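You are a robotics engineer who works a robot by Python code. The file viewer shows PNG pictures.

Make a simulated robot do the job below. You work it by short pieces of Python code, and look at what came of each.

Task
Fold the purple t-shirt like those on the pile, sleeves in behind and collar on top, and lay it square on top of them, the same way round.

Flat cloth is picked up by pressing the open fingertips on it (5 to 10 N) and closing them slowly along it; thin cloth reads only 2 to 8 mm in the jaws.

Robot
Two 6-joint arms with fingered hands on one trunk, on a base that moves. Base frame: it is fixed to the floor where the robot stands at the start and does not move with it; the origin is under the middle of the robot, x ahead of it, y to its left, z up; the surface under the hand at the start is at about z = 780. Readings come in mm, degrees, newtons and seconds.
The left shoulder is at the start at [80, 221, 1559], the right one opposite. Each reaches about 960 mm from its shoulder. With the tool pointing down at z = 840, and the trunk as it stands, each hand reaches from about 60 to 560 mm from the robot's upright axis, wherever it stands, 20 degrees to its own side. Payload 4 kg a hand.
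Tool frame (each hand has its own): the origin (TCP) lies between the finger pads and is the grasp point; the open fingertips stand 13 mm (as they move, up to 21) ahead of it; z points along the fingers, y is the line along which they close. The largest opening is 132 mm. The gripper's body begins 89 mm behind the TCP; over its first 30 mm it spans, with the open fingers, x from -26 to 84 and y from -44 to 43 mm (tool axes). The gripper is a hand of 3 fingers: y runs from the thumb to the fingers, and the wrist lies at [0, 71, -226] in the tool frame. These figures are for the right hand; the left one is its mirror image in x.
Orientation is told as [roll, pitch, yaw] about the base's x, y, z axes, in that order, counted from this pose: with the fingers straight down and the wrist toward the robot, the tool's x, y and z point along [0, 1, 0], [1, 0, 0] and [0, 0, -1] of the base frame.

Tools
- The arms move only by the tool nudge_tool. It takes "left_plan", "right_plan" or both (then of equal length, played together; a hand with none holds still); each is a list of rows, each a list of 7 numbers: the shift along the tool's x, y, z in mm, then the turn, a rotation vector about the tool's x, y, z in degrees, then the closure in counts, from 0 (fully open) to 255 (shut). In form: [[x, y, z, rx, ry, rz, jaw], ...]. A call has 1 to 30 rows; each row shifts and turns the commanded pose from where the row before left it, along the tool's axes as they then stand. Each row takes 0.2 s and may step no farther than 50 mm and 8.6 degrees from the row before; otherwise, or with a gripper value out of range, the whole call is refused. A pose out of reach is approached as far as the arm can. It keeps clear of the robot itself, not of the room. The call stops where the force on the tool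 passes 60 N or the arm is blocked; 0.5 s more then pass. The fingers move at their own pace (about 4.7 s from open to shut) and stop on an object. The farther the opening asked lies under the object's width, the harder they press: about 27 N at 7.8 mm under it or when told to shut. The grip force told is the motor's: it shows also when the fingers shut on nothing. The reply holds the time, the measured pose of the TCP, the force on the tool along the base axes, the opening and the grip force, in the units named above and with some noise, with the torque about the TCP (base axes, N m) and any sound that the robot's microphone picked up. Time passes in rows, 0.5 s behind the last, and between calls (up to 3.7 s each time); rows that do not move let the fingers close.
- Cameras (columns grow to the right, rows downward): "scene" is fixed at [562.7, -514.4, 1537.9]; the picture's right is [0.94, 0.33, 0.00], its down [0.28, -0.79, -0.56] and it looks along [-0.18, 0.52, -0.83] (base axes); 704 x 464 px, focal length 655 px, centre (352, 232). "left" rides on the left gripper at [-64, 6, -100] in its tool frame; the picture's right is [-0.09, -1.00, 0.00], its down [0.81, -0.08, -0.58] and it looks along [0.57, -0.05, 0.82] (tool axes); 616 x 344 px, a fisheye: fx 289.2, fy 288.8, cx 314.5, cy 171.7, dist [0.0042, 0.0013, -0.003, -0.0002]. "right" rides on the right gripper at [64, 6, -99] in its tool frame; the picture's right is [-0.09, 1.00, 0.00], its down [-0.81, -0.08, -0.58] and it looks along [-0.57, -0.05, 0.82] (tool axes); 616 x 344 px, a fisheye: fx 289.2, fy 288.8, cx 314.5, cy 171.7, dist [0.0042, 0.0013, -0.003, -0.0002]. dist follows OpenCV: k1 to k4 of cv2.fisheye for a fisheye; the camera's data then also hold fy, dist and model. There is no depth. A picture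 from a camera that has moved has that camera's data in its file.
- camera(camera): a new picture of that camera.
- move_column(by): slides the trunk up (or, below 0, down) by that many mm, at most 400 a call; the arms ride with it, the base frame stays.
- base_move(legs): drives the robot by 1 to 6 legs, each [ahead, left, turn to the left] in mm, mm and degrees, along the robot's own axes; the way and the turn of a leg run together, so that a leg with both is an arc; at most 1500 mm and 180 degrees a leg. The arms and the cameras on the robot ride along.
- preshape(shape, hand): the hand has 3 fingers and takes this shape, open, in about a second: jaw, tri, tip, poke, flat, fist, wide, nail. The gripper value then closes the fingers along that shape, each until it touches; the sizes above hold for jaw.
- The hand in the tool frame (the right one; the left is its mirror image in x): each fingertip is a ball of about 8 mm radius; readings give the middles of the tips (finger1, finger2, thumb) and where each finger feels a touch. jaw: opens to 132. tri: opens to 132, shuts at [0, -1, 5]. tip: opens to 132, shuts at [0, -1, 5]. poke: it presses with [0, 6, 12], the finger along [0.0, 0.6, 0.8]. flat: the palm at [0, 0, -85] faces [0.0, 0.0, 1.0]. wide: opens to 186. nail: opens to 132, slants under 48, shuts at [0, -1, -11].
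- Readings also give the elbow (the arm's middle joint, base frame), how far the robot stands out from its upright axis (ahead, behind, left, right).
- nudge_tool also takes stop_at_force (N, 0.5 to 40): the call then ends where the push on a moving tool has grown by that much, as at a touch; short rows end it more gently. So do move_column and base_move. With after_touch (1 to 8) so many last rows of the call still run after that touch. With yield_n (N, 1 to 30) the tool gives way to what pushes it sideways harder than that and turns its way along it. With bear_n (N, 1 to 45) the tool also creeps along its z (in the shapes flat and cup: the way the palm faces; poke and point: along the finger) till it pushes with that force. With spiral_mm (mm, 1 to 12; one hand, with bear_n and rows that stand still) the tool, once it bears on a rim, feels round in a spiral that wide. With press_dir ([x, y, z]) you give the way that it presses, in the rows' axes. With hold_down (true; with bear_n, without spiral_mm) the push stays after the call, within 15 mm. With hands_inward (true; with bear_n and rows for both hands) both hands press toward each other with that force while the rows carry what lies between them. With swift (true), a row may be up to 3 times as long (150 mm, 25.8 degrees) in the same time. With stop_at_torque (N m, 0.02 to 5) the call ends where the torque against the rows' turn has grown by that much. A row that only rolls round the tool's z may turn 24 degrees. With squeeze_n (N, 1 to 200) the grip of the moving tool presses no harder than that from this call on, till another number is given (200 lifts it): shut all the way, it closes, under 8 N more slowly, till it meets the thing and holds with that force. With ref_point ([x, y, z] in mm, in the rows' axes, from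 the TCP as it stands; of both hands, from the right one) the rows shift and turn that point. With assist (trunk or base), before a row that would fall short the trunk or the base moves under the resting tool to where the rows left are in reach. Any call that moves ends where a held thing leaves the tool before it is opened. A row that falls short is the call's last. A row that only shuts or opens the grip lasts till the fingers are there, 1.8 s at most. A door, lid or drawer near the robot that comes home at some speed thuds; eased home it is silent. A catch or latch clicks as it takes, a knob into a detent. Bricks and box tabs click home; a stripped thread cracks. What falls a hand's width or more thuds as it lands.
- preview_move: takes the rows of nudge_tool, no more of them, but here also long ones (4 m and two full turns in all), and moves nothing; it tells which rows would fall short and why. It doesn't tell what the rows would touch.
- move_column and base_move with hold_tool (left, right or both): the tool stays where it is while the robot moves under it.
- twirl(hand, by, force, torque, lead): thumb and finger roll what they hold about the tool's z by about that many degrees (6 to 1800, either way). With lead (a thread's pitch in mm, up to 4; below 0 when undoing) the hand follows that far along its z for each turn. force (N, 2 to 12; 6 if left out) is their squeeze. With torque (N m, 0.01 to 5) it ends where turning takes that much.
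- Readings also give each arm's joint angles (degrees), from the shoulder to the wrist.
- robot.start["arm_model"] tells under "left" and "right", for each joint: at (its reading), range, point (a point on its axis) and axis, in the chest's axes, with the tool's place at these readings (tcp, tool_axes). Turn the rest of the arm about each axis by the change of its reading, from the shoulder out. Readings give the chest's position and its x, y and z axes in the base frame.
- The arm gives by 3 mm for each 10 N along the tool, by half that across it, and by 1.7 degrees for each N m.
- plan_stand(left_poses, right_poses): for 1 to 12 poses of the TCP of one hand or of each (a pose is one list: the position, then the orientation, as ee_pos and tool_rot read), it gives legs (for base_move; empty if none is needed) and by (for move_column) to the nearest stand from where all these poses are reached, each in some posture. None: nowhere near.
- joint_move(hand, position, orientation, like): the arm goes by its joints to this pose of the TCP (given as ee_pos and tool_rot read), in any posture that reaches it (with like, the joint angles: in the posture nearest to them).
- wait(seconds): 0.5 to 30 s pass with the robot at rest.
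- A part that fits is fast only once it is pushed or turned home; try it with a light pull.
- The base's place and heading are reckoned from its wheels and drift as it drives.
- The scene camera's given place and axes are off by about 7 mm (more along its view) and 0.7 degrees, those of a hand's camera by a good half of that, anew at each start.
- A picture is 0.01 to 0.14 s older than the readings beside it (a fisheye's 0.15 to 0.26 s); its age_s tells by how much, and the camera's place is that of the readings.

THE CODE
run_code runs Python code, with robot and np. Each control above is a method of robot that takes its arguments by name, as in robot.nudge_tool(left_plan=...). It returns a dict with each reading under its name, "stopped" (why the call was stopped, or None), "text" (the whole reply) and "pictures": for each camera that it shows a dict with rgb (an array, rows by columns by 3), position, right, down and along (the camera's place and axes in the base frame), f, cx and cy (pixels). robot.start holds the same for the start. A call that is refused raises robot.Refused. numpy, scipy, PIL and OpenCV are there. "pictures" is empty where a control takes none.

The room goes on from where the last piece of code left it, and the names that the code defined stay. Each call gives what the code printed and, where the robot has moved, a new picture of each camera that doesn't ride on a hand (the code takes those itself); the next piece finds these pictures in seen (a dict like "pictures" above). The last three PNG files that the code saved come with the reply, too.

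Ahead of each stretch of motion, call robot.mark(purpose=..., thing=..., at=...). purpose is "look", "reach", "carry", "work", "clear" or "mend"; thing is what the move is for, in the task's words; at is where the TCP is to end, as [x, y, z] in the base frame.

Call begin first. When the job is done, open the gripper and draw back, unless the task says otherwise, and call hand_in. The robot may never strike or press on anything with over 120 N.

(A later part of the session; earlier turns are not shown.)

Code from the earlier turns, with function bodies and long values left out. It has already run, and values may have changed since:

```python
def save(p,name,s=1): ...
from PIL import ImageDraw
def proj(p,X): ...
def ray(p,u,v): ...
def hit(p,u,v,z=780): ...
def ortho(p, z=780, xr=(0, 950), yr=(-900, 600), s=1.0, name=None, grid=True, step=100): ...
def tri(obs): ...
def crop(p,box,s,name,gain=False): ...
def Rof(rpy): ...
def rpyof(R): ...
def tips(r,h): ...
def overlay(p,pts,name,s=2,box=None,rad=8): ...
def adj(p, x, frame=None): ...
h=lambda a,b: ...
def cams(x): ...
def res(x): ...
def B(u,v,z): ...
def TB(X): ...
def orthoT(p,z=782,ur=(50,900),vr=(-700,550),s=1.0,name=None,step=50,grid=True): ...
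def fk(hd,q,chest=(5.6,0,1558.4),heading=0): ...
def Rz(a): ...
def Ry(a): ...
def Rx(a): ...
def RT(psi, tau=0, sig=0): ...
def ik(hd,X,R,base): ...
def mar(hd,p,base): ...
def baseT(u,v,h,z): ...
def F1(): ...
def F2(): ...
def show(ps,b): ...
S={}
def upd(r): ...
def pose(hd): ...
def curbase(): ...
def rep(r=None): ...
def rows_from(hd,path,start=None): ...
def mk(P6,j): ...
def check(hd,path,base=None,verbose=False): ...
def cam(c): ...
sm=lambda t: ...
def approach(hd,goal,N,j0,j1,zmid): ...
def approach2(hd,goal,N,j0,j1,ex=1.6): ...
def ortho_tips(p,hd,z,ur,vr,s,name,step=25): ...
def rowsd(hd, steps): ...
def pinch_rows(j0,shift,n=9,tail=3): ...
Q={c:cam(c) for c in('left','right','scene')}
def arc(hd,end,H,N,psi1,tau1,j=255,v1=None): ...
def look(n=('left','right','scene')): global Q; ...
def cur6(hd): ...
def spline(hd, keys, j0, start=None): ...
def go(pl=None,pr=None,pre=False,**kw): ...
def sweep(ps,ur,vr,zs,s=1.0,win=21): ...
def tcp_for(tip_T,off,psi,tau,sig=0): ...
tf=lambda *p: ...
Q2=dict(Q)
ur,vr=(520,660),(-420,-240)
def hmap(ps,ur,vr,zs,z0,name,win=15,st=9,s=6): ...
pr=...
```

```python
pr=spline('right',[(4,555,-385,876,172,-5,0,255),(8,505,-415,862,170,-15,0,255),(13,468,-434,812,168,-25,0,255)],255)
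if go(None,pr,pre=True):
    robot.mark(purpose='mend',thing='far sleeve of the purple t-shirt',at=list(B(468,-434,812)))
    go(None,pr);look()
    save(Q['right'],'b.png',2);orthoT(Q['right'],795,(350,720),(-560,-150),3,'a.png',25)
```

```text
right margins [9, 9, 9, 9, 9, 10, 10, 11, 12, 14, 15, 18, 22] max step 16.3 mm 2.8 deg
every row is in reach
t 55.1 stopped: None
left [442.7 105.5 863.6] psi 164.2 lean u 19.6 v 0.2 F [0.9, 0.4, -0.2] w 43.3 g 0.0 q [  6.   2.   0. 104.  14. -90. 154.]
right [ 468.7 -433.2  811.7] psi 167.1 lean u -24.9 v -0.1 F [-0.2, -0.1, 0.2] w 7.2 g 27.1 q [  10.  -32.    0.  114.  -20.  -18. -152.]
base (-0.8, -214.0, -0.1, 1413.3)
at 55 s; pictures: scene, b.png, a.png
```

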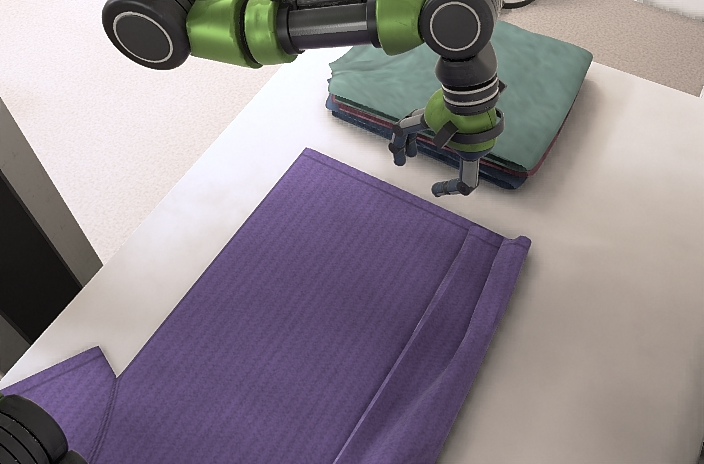

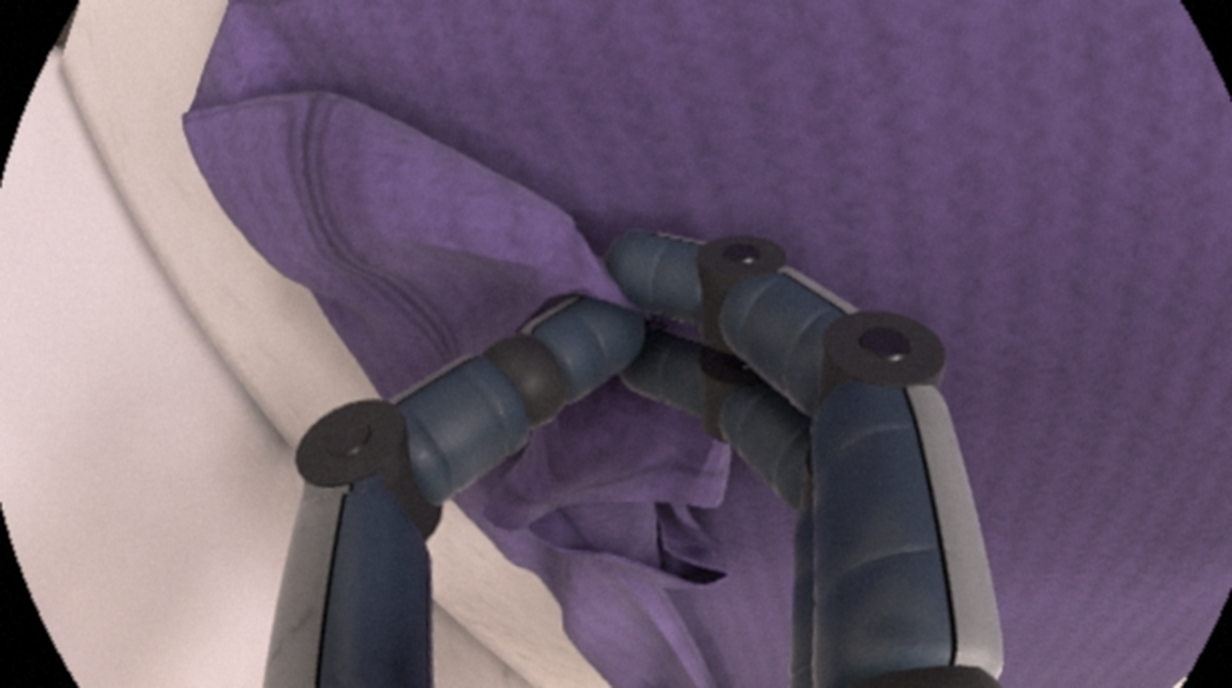

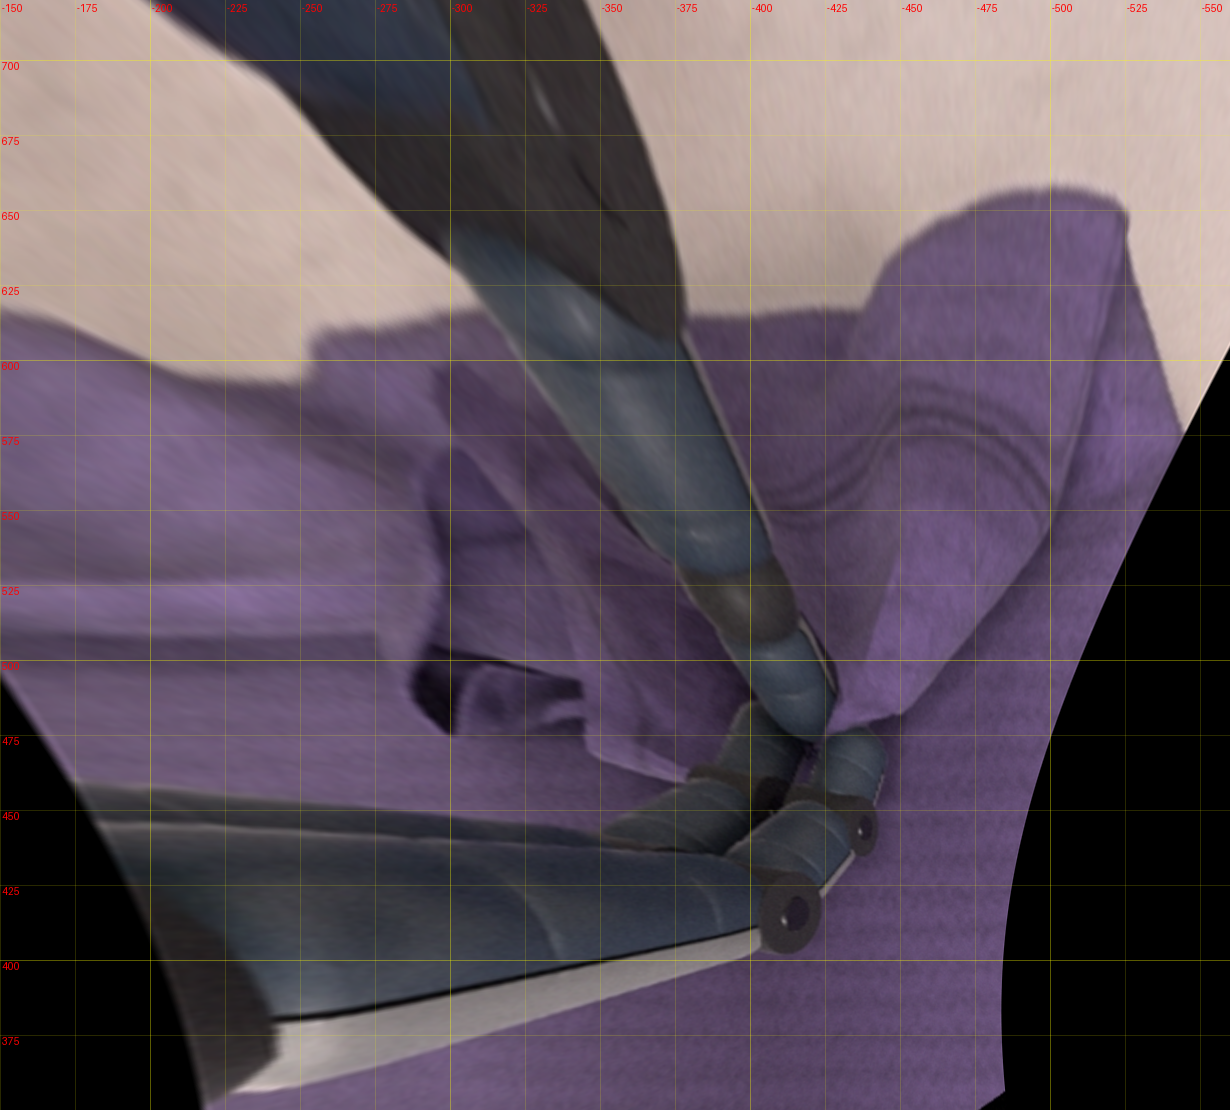

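```python
pr=spline('right',[(2,478,-432,808,167,-25,0,255),(3,478,-432,808,167,-25,0,240),(6,474,-432,813,167,-25,0,195),(9,450,-440,845,165,-18,0,190),(15,430,-455,915,160,-5,0,190)],255)
if go(None,pr,pre=True):
    robot.mark(purpose='clear',thing='far sleeve of the purple t-shirt',at=list(B(430,-455,915)))
    go(None,pr);look()
    save(Q['right'],'b.png',2);orthoT(Q['right'],795,(200,720),(-600,-100),2.2,'a.png',25);orthoT(Q['scene'],786,(150,850),(-350,250),1.5,'c.png')
```

```text
right margins [26, 28, 28, 27, 27, 27, 24, 19, 15, 14, 12, 11, 10, 10, 9] max step 16.2 mm 3.0 deg
every row is in reach
t 59.2 stopped: None
left [442.8 105.4 863.5] psi 164.2 lean u 19.6 v 0.2 F [0.9, 0.4, -0.3] w 43.3 g 0.1 q [  6.   2.   0. 104.  14. -90. 154.]
right [ 430.1 -455.9  915. ] psi 160.0 lean u -5.5 v -0.1 F [0.1, -0.1, 0.0] w 32.3 g 0.1 q [  14.  -28.    0.  136.  -10.  -64. -164.]
base (-0.8, -214.0, -0.1, 1413.3)
at 59 s; pictures: scene, b.png, a.png, c.png
```

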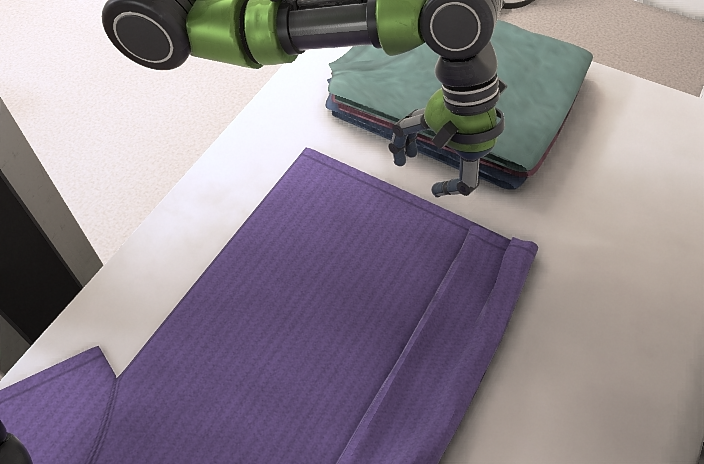

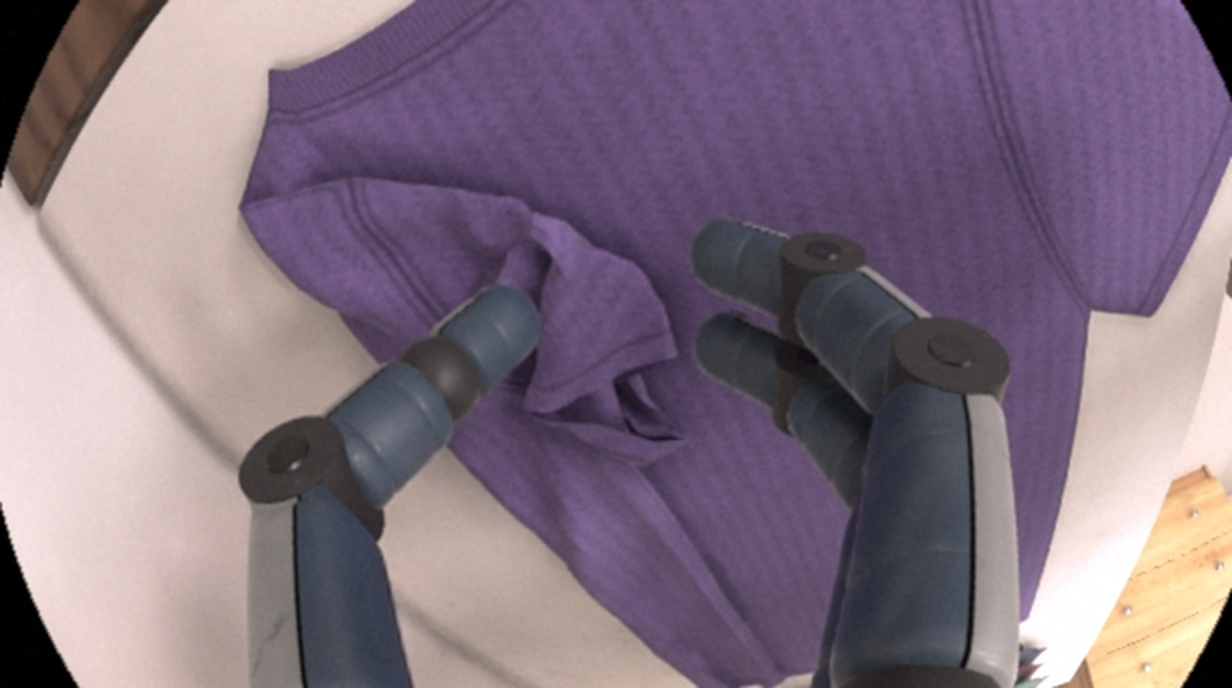

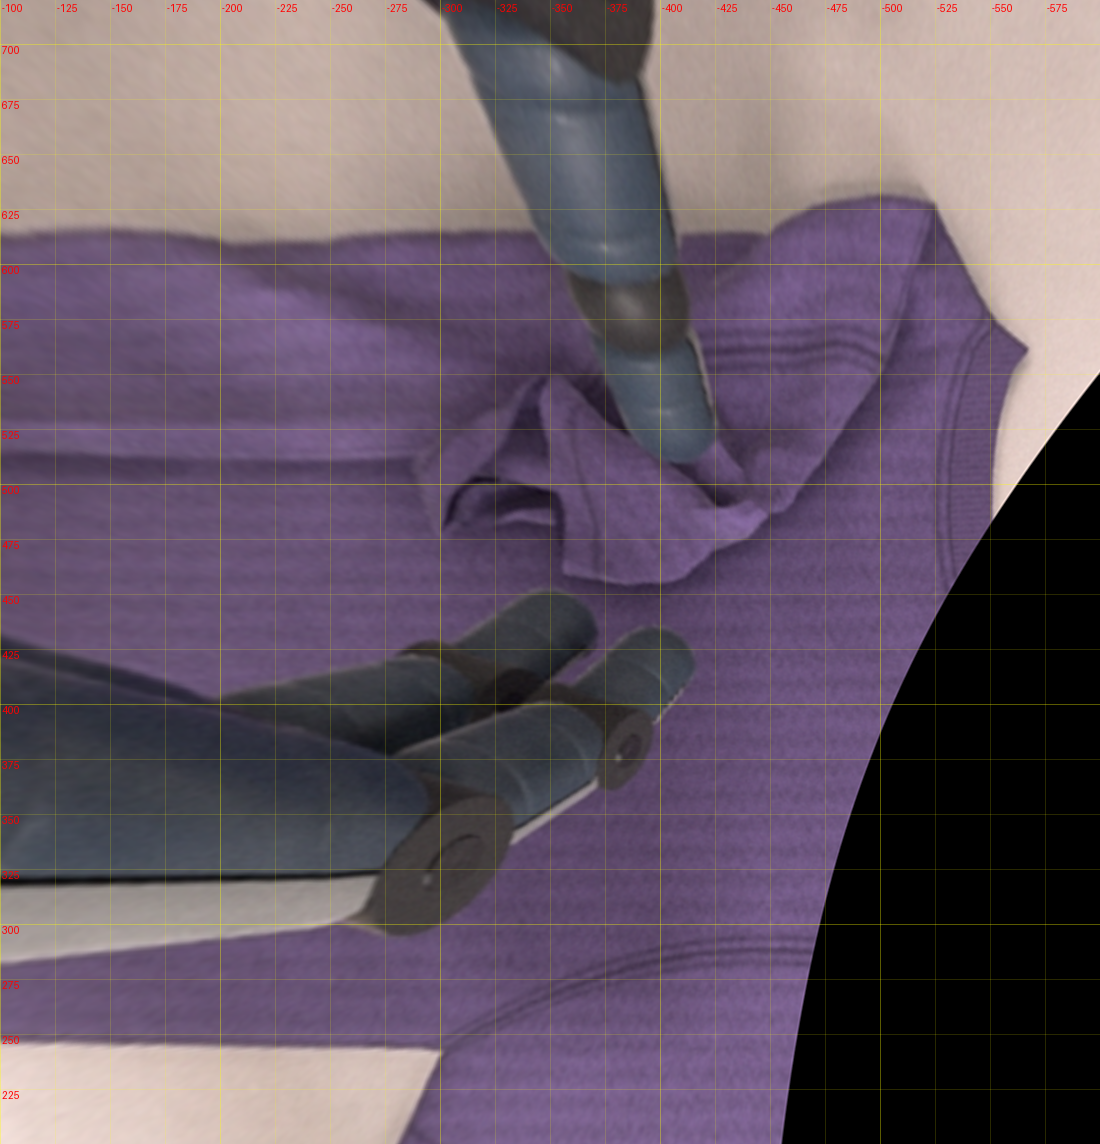

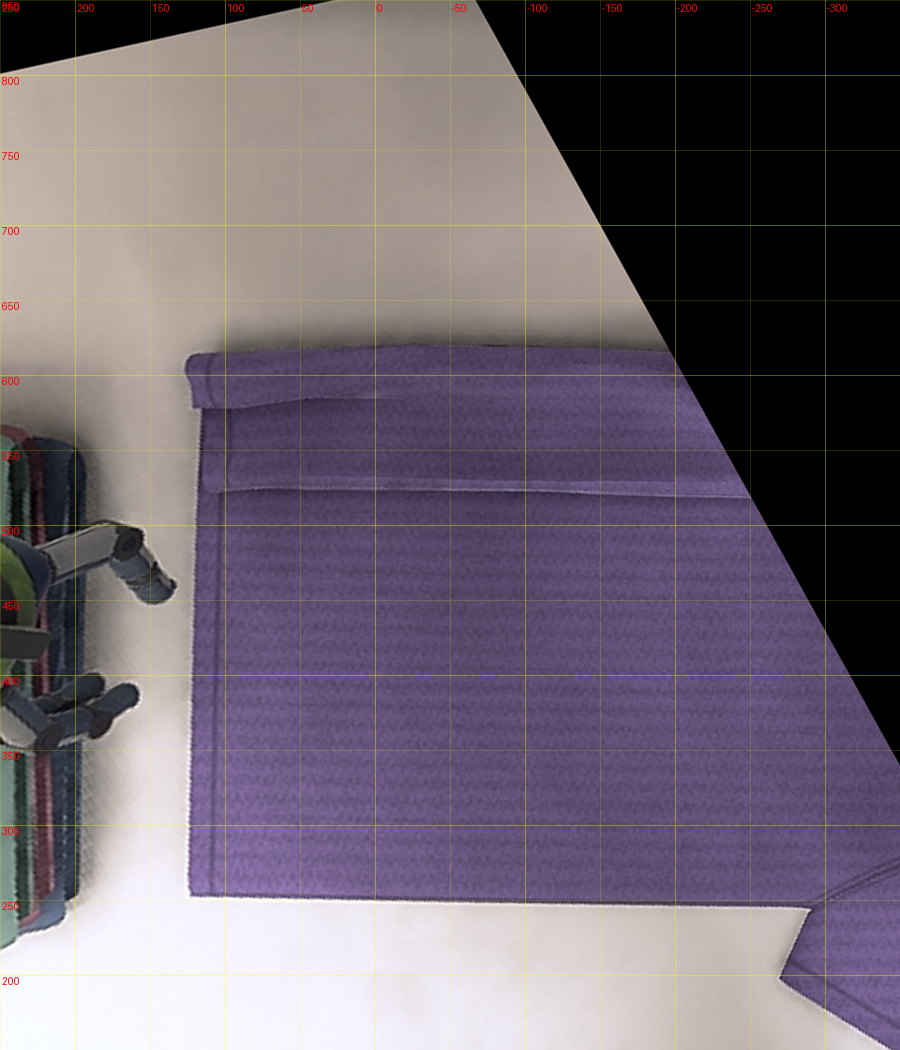

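```python
Q3=dict(Q)
pr=spline('right',[(7,462,-378,845,140,0,0,195)],190)
if go(None,pr,pre=True):
    robot.mark(purpose='mend',thing='far sleeve of the purple t-shirt',at=list(B(465,-372,803)))
    go(None,pr);look()
    hmap([Q3['right'],Q['right']],(420,620),(-450,-260),np.arange(780,835,1.),802,'a.png',s=5)
    save(Q['right'],'b.png',2)
```

```text
right margins [13, 16, 18, 21, 24, 27, 30] max step 15.6 mm 3.0 deg
every row is in reach
t 61.1 stopped: None
left [442.9 105.5 863.4] psi 164.2 lean u 19.6 v 0.2 F [0.9, 0.2, -0.2] w 43.3 g 0.0 q [  6.   2.   0. 104.  14. -90. 154.]
right [ 461.3 -378.2  844.7] psi 139.8 lean u 0.3 v 0.4 F [0.7, -0.6, -0.1] w 30.8 g 0.1 q [  -9.  -16.    0.  117.  -34.  -80. -122.]
base (-0.8, -214.0, -0.1, 1413.3)
at 61 s; pictures: scene, a.png, b.png
```

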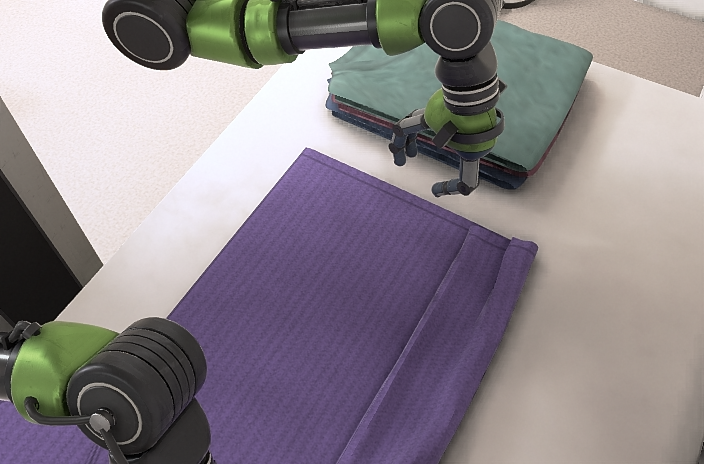

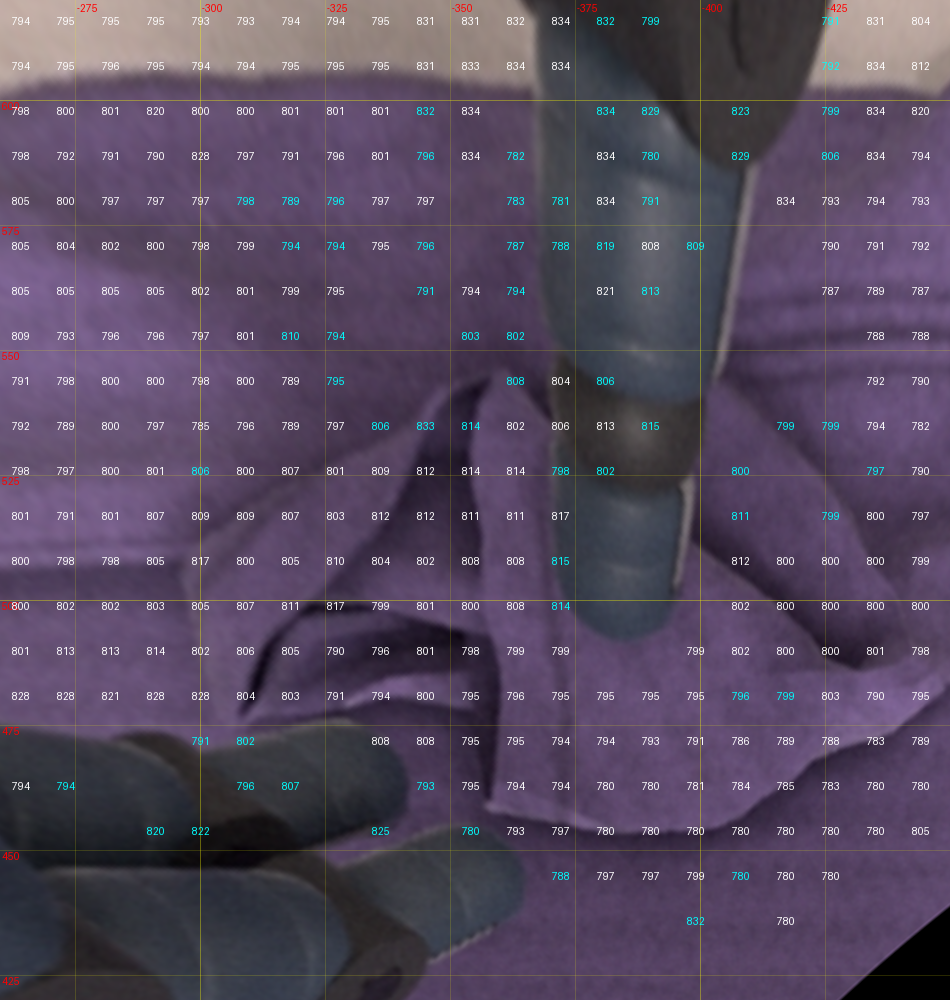

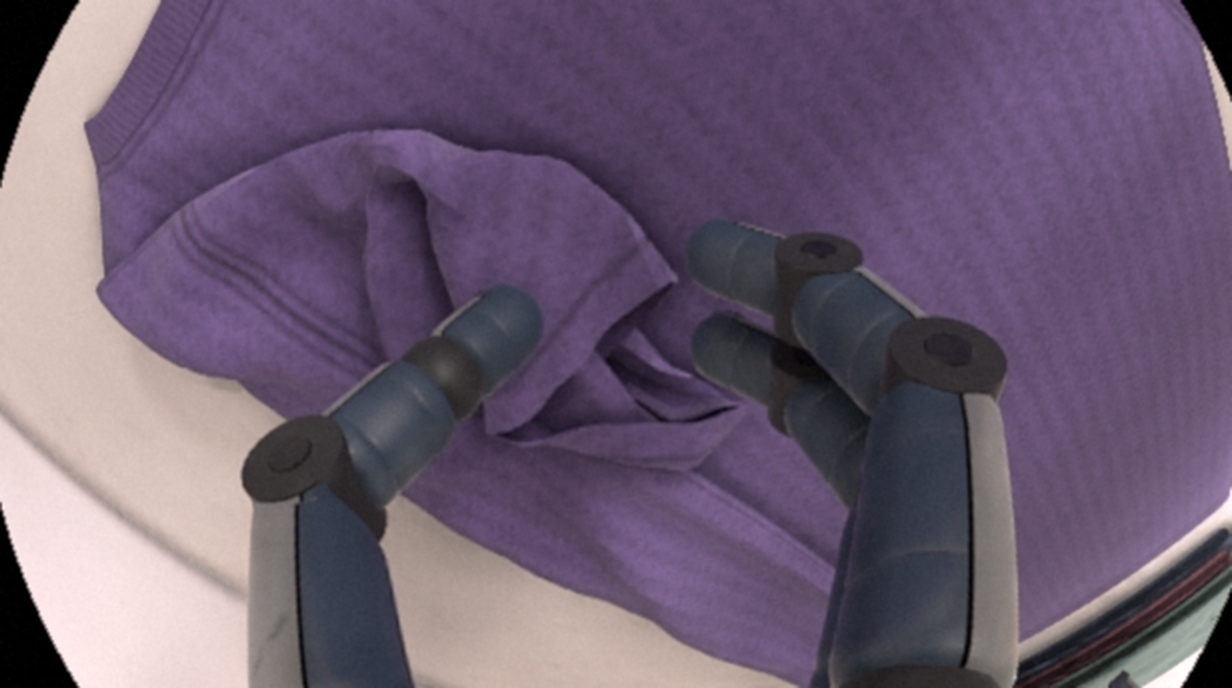

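```python
pr=spline('right',[(4,470,-371,801.5,145,-1,0,195),(10,468,-370,799,145,-1,0,255),(12,468,-370,799,145,-1,0,255),(16,456,-374,822,150,-3,0,255)],195)
go(None,pr);look()
save(Q['right'],'b.png',2);print(S['right_fingertips'])
```

```text
t 65.7 stopped: None
left [442.9 105.5 863.4] psi 164.2 lean u 19.6 v 0.2 F [0.9, 0.1, -0.4] w 43.3 g 0.1 q [  6.   2.   0. 104.  14. -90. 154.]
right [ 456.6 -373.9  822.5] psi 150.0 lean u -3.1 v -0.3 F [0.4, -0.4, -0.7] w 4.6 g 26.7 q [  -9.  -20.    0.  116.  -32.  -66. -126.]
base (-0.8, -214.0, -0.1, 1413.3)
[[12.9, 2.1, 1.8], [-12.1, 4.7, 3.4], [0.3, -1.0, -1.0]]
at 66 s; pictures: scene, b.png
```

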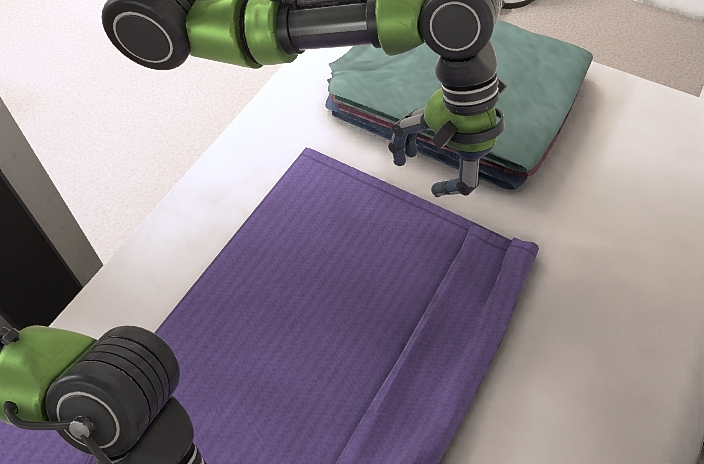

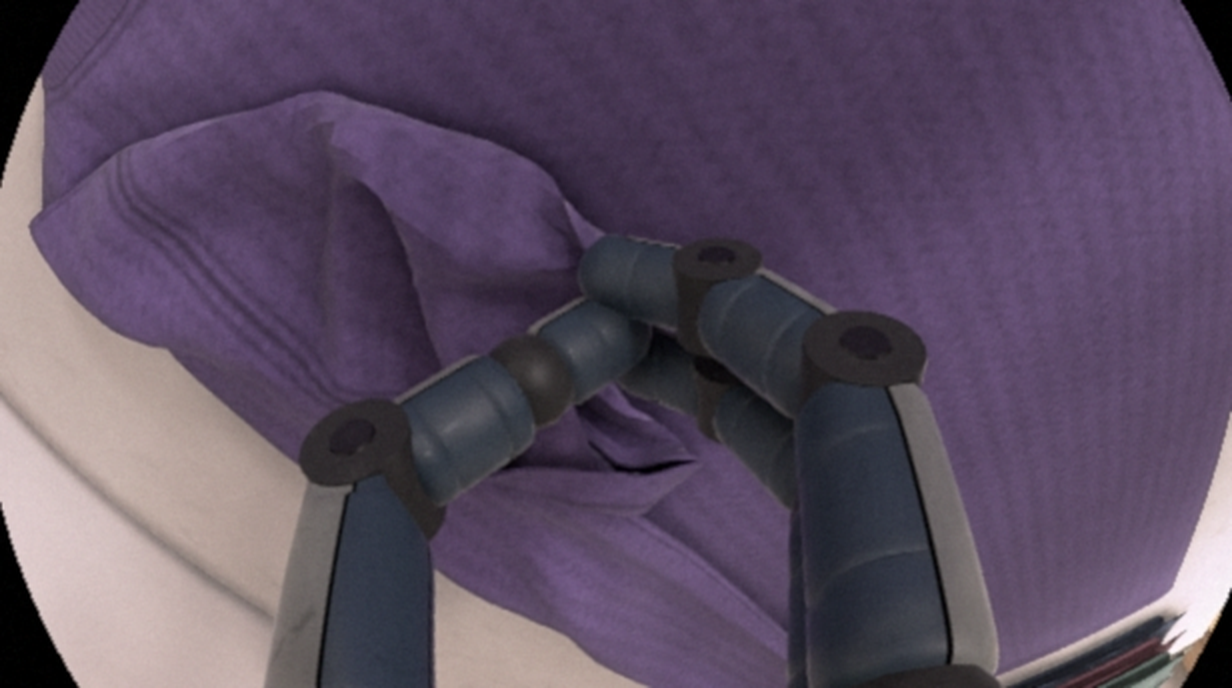

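```python
crop(Q['right'],(220,60,400,260),6,'a.png',(25,140))
orthoT(Q['right'],795,(400,620),(-480,-260),5,'b.png',25)
```

```text
at 66 s; pictures: a.png, b.png
```

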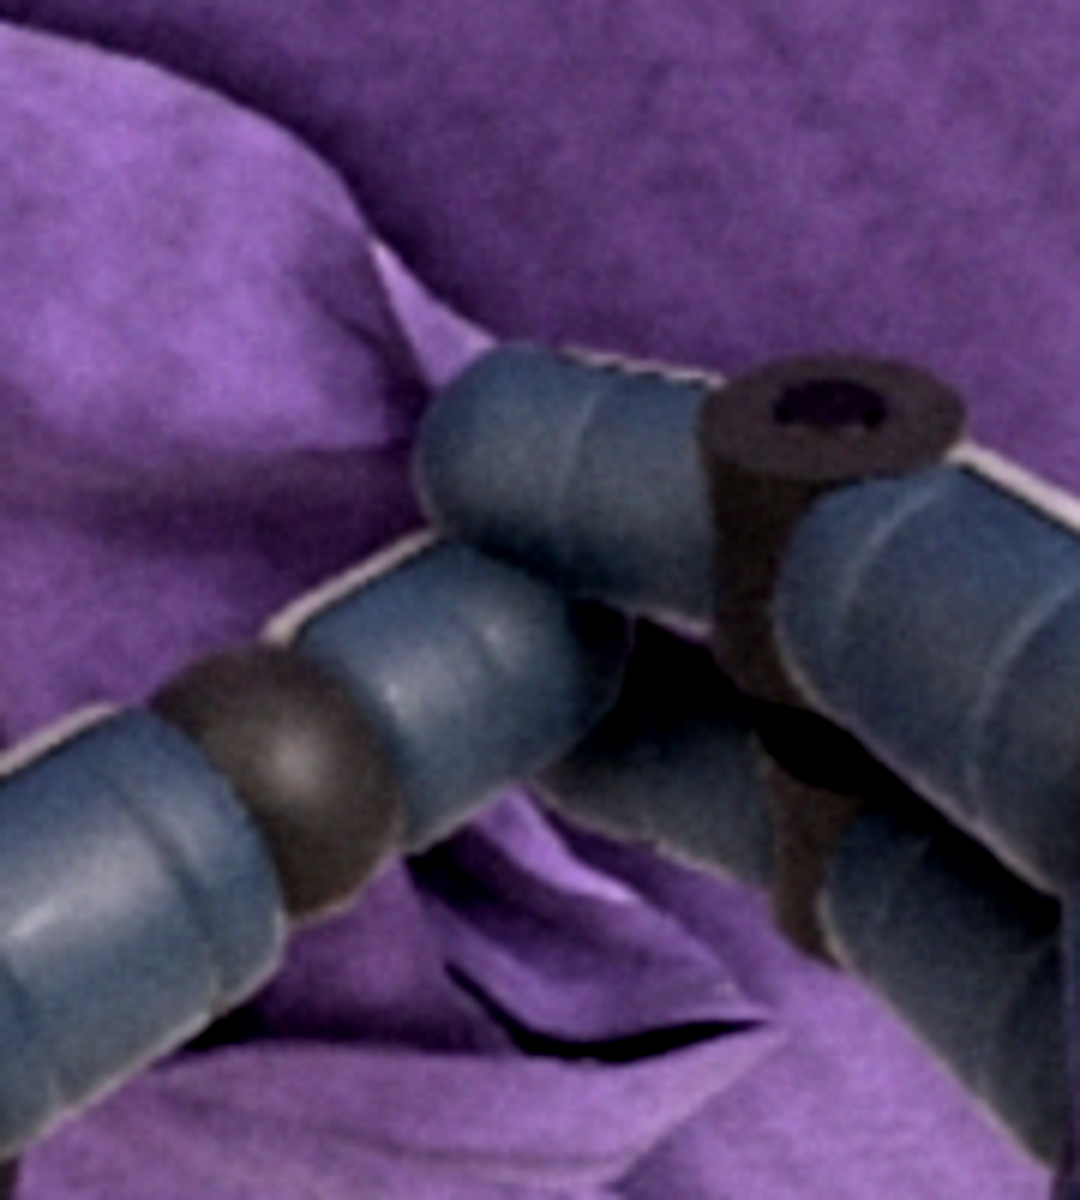

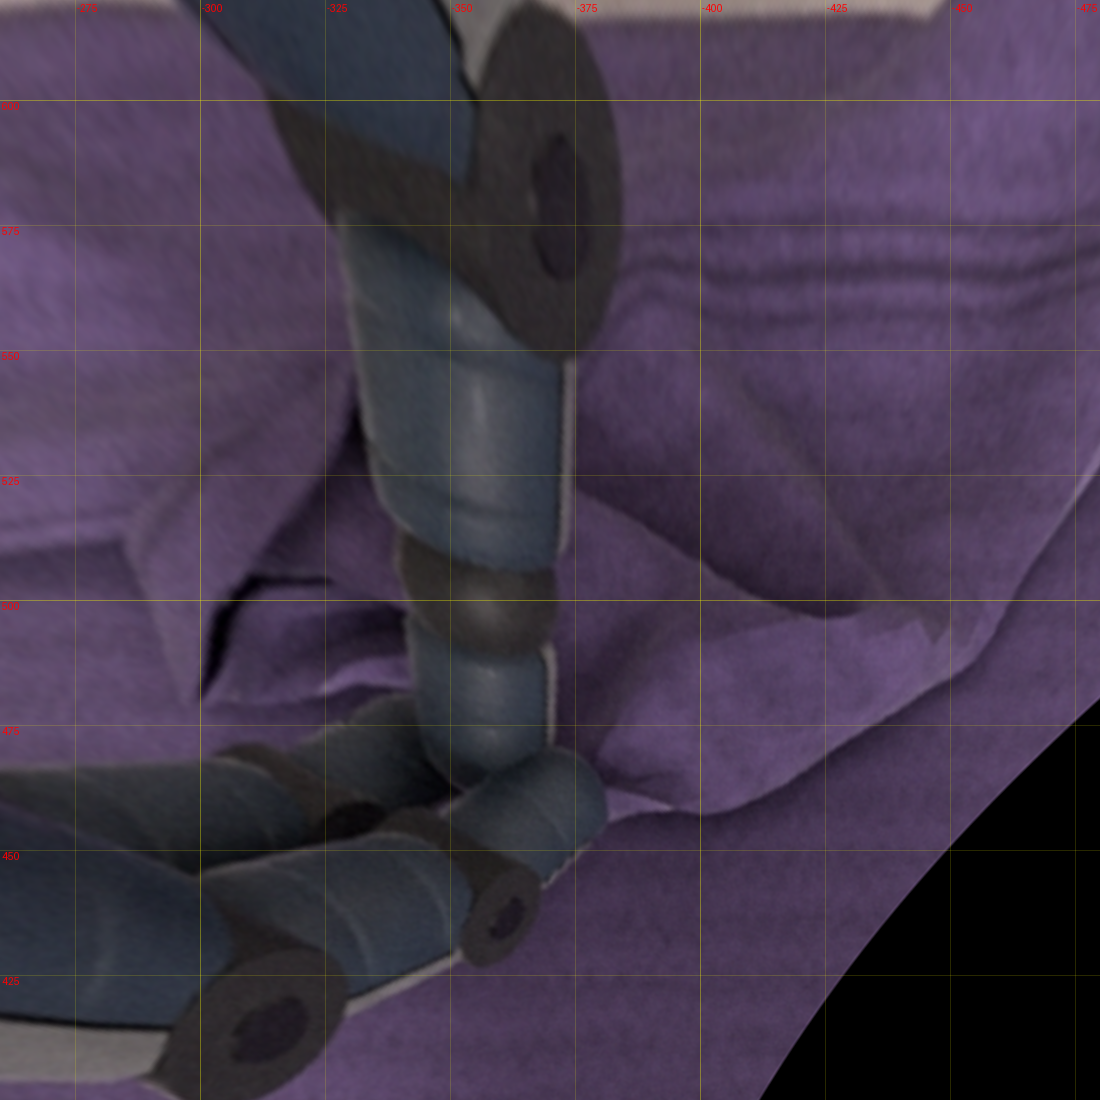

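```python
pr=spline('right',[(4,428,-384,824,158,-8,0,255),(8,405,-391,806,165,-12,0,255)],255)
if go(None,pr,pre=True):
    robot.mark(purpose='mend',thing='far sleeve of the purple t-shirt',at=list(B(405,-391,806)))
    go(None,pr);look()
    save(Q['right'],'b.png',2);orthoT(Q['right'],795,(350,660),(-560,-200),3,'a.png',25)
```

```text
right margins [29, 28, 27, 26, 26, 26, 27, 28] max step 8.6 mm 2.5 deg
every row is in reach
t 67.8 stopped: None
left [442.7 105.3 863.5] psi 164.2 lean u 19.6 v 0.2 F [0.6, 0.3, -0.3] w 43.3 g 0.0 q [  6.   2.   0. 104.  14. -90. 154.]
right [ 403.7 -390.6  805.3] psi 164.5 lean u -11.7 v -0.2 F [0.4, -0.4, 0.2] w 4.6 g 27.2 q [  -8.  -35.    0.  119.  -34.  -42. -130.]
base (-0.8, -214.0, -0.1, 1413.3)
at 68 s; pictures: scene, b.png, a.png
```

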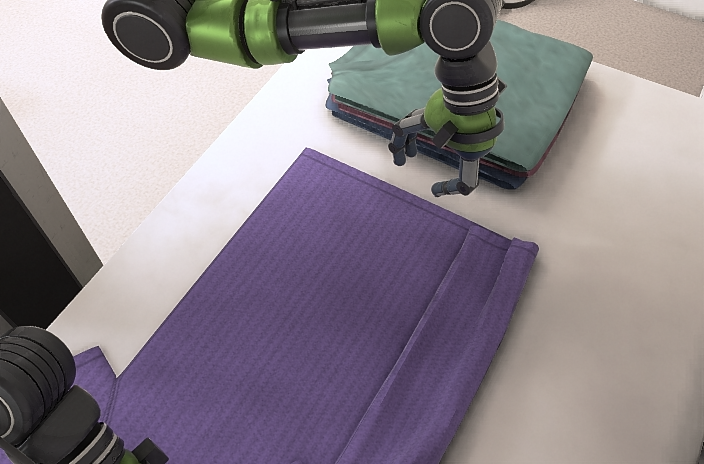

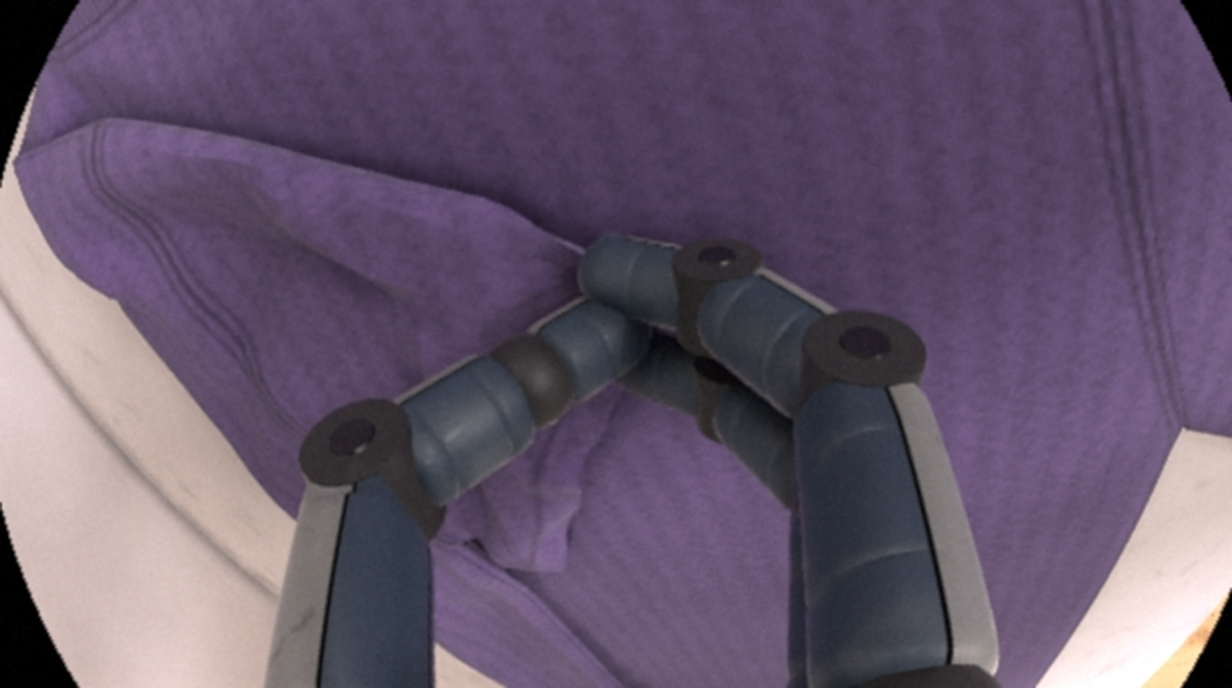

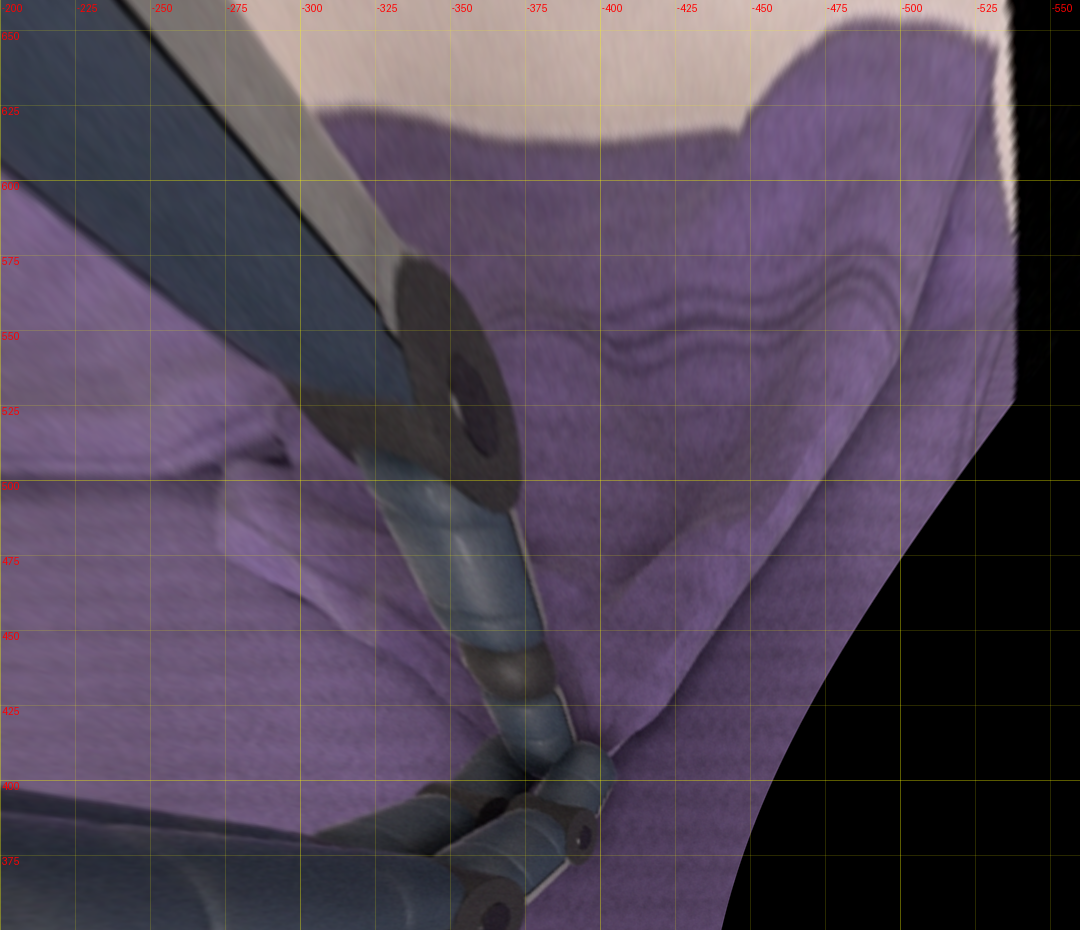

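```python
pr=spline('right',[(1,403.5,-390.6,805,164.5,-11.7,0,240),(4,400,-391,808,164.5,-11.7,0,198),(7,380,-394,828,164,-8,0,195),(11,345,-400,862,163,0,0,195)],255)
pl=spline('left',[(11,452,105,862,165,0,0,195)],170)
if go(pl,pr,pre=True):
    robot.mark(purpose='clear',thing='far sleeve of the purple t-shirt',at=list(B(345,-400,862)))
    go(pl,pr);look()
    orthoT(Q['right'],785,(80,680),(-600,-150),2,'a.png',25);orthoT(Q['left'],785,(200,680),(-200,160),2.4,'b.png',25)
def elb(hd,p,b):
    s=ik(hd,B(*p[:3]),RT(*p[3:]),b)
    if s is None: return -99,-99
    E=Rz(-b[2])@(s['E']-np.array([b[0],b[1],0]))
    dx=max(E[0]+50,0);dy=max(abs(E[1])-100,0)
    return s['m'],np.hypot(dx,dy)-68
NF=[('left',(272,100,793,170,0)),('left',(350,100,860,170,10)),('left',(425,100,803,170,25)),('right',(157,-402,793,172,0)),('right',(250,-402,915,170,3)),('right',(350,-402,945,170,10)),('right',(540,-402,810,168,20))]
out=[]
for dx in range(-260,-60,15):
    for dy in range(-60,61,20):
        for dh in (0,):
            for dz in (0,-30,-60):
                b=(dx,-214+dy,dh,1413+dz);ms=np.array([elb(hd,p,b) for hd,p in NF])
                out.append((float(round(min(ms[:,0].min(),ms[:,1].min()),1)),dx,dy,dh,dz,ms[:,0].round().tolist(),float(ms[:,1].min().round())))
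out.sort(reverse=True)
for o in out[:6]+[o for o in out if o[4]==0][:5]:print(o)
```

```text
left margins [19, 20, 20, 21, 21, 22, 23, 24, 25, 25, 26] max step 0.9 mm 1.8 deg
right margins [28, 28, 27, 27, 26, 24, 21, 20, 17, 15, 13] max step 13.5 mm 2.4 deg
every row is in reach
t 70.6 stopped: None
left [451.9 105.8 862.3] psi 165.1 lean u 0.2 v -0.1 F [0.3, -0.1, 0.9] w 31.5 g 0.0 q [ 10.  -8.   0. 113.  22. -71. 146.]
right [ 345.  -400.2  862.2] psi 163.0 lean u -0.3 v 0.2 F [1.0, 0.2, -0.1] w 28.9 g 0.1 q [  -7.  -39.    0.  134.  -24.  -61. -142.]
base (-0.8, -214.0, -0.1, 1413.3)
(15.3, -185, -60, 0, 0, [39.0, 25.0, 22.0, 27.0, 15.0, 15.0, 18.0], 89.0)
(15.1, -200, -60, 0, 0, [38.0, 24.0, 22.0, 28.0, 17.0, 15.0, 19.0], 88.0)
(14.9, -215, -60, 0, 0, [37.0, 24.0, 22.0, 29.0, 19.0, 15.0, 17.0], 90.0)
(13.7, -170, -60, 0, 0, [40.0, 25.0, 21.0, 26.0, 14.0, 16.0, 17.0], 91.0)
(13.6, -215, -60, 0, -30, [35.0, 23.0, 21.0, 24.0, 15.0, 14.0, 18.0], 93.0)
(13.5, -230, -60, 0, -30, [34.0, 23.0, 22.0, 25.0, 17.0, 14.0, 20.0], 98.0)
(15.3, -185, -60, 0, 0, [39.0, 25.0, 22.0, 27.0, 15.0, 15.0, 18.0], 89.0)
(15.1, -200, -60, 0, 0, [38.0, 24.0, 22.0, 28.0, 17.0, 15.0, 19.0], 88.0)
(14.9, -215, -60, 0, 0, [37.0, 24.0, 22.0, 29.0, 19.0, 15.0, 17.0], 90.0)
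(13.7, -170, -60, 0, 0, [40.0, 25.0, 21.0, 26.0, 14.0, 16.0, 17.0], 91.0)
(12.8, -170, -40, 0, 0, [37.0, 22.0, 19.0, 25.0, 13.0, 13.0, 15.0], 84.0)
at 71 s; pictures: scene, a.png, b.png
```

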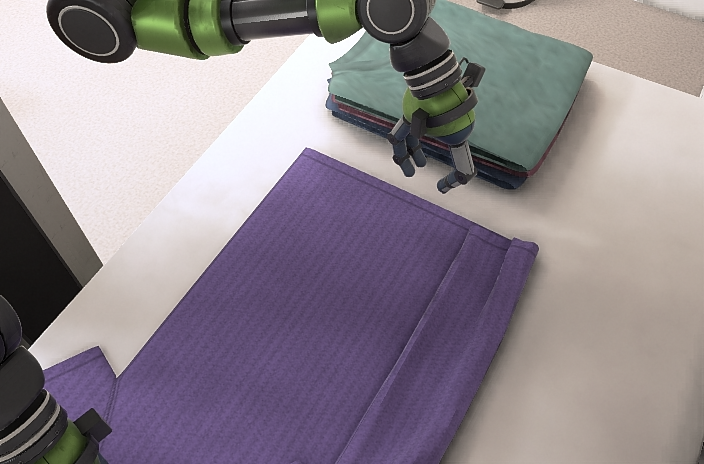

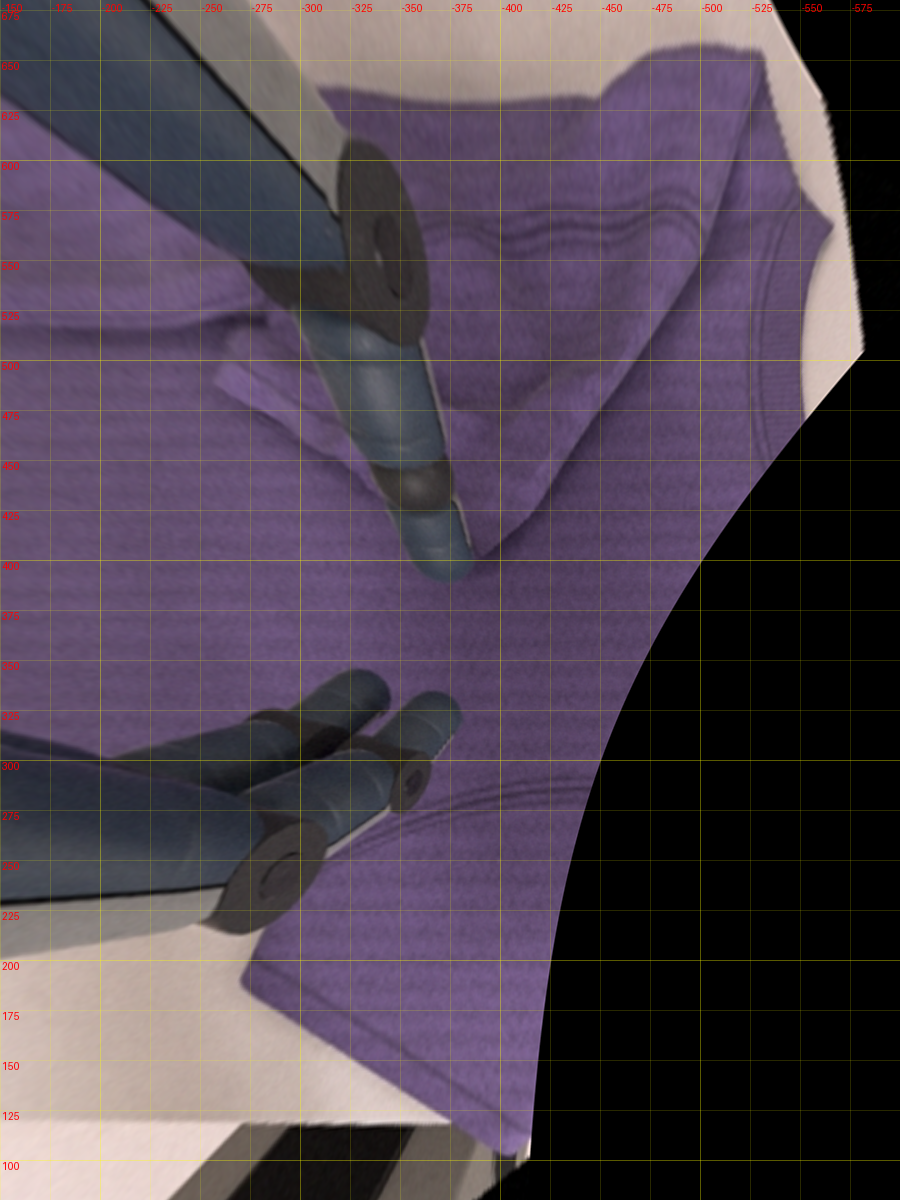

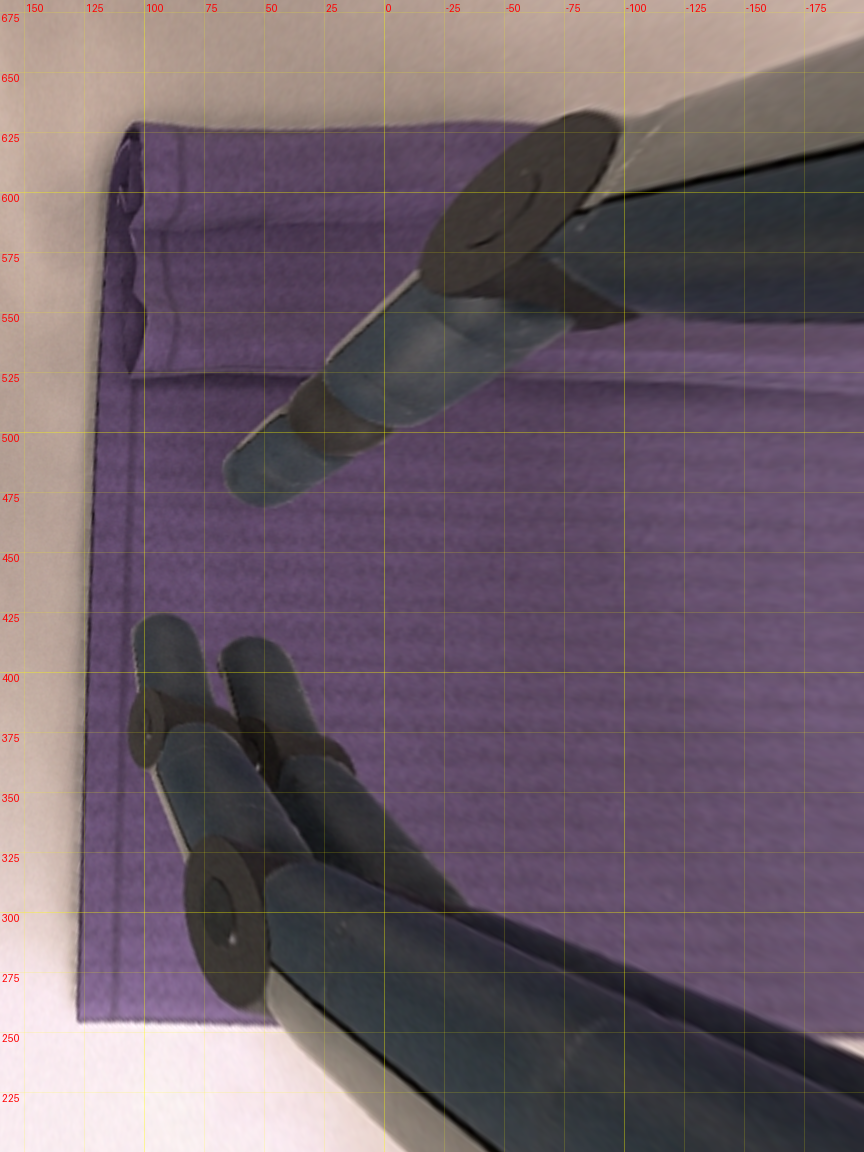

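```python
robot.mark(purpose='reach',thing='near hem corner and near sleeve of the purple t-shirt',at=list(B(157,-402,795)))
r=robot.base_move(legs=[[-185,-20,0]]);rep(r);look()
ortho_tips(Q['left'],'left',783,(200,420),(-80,160),4,'a.png');ortho_tips(Q['right'],'right',783,(80,330),(-540,-250),3.6,'b.png');orthoT(Q['scene'],783,(80,700),(-420,250),1.6,'c.png')
```

```text
t 72.3 stopped: None
left [272.4  58.4 861. ] psi 165.2 lean u 0.3 v -0.1 F [-0.2, -0.2, 0.0] w 31.5 g 0.1 q [ 10.  -8.   0. 113.  22. -71. 146.]
right [ 166.7 -447.6  861.5] psi 163.1 lean u -0.2 v 0.2 F [0.0, -0.1, -0.1] w 28.9 g 0.1 q [  -7.  -39.    0.  134.  -24.  -61. -142.]
base (-192.7, -232.7, -0.1, 1413.3)
at 72 s; pictures: scene, a.png, b.png, c.png
```

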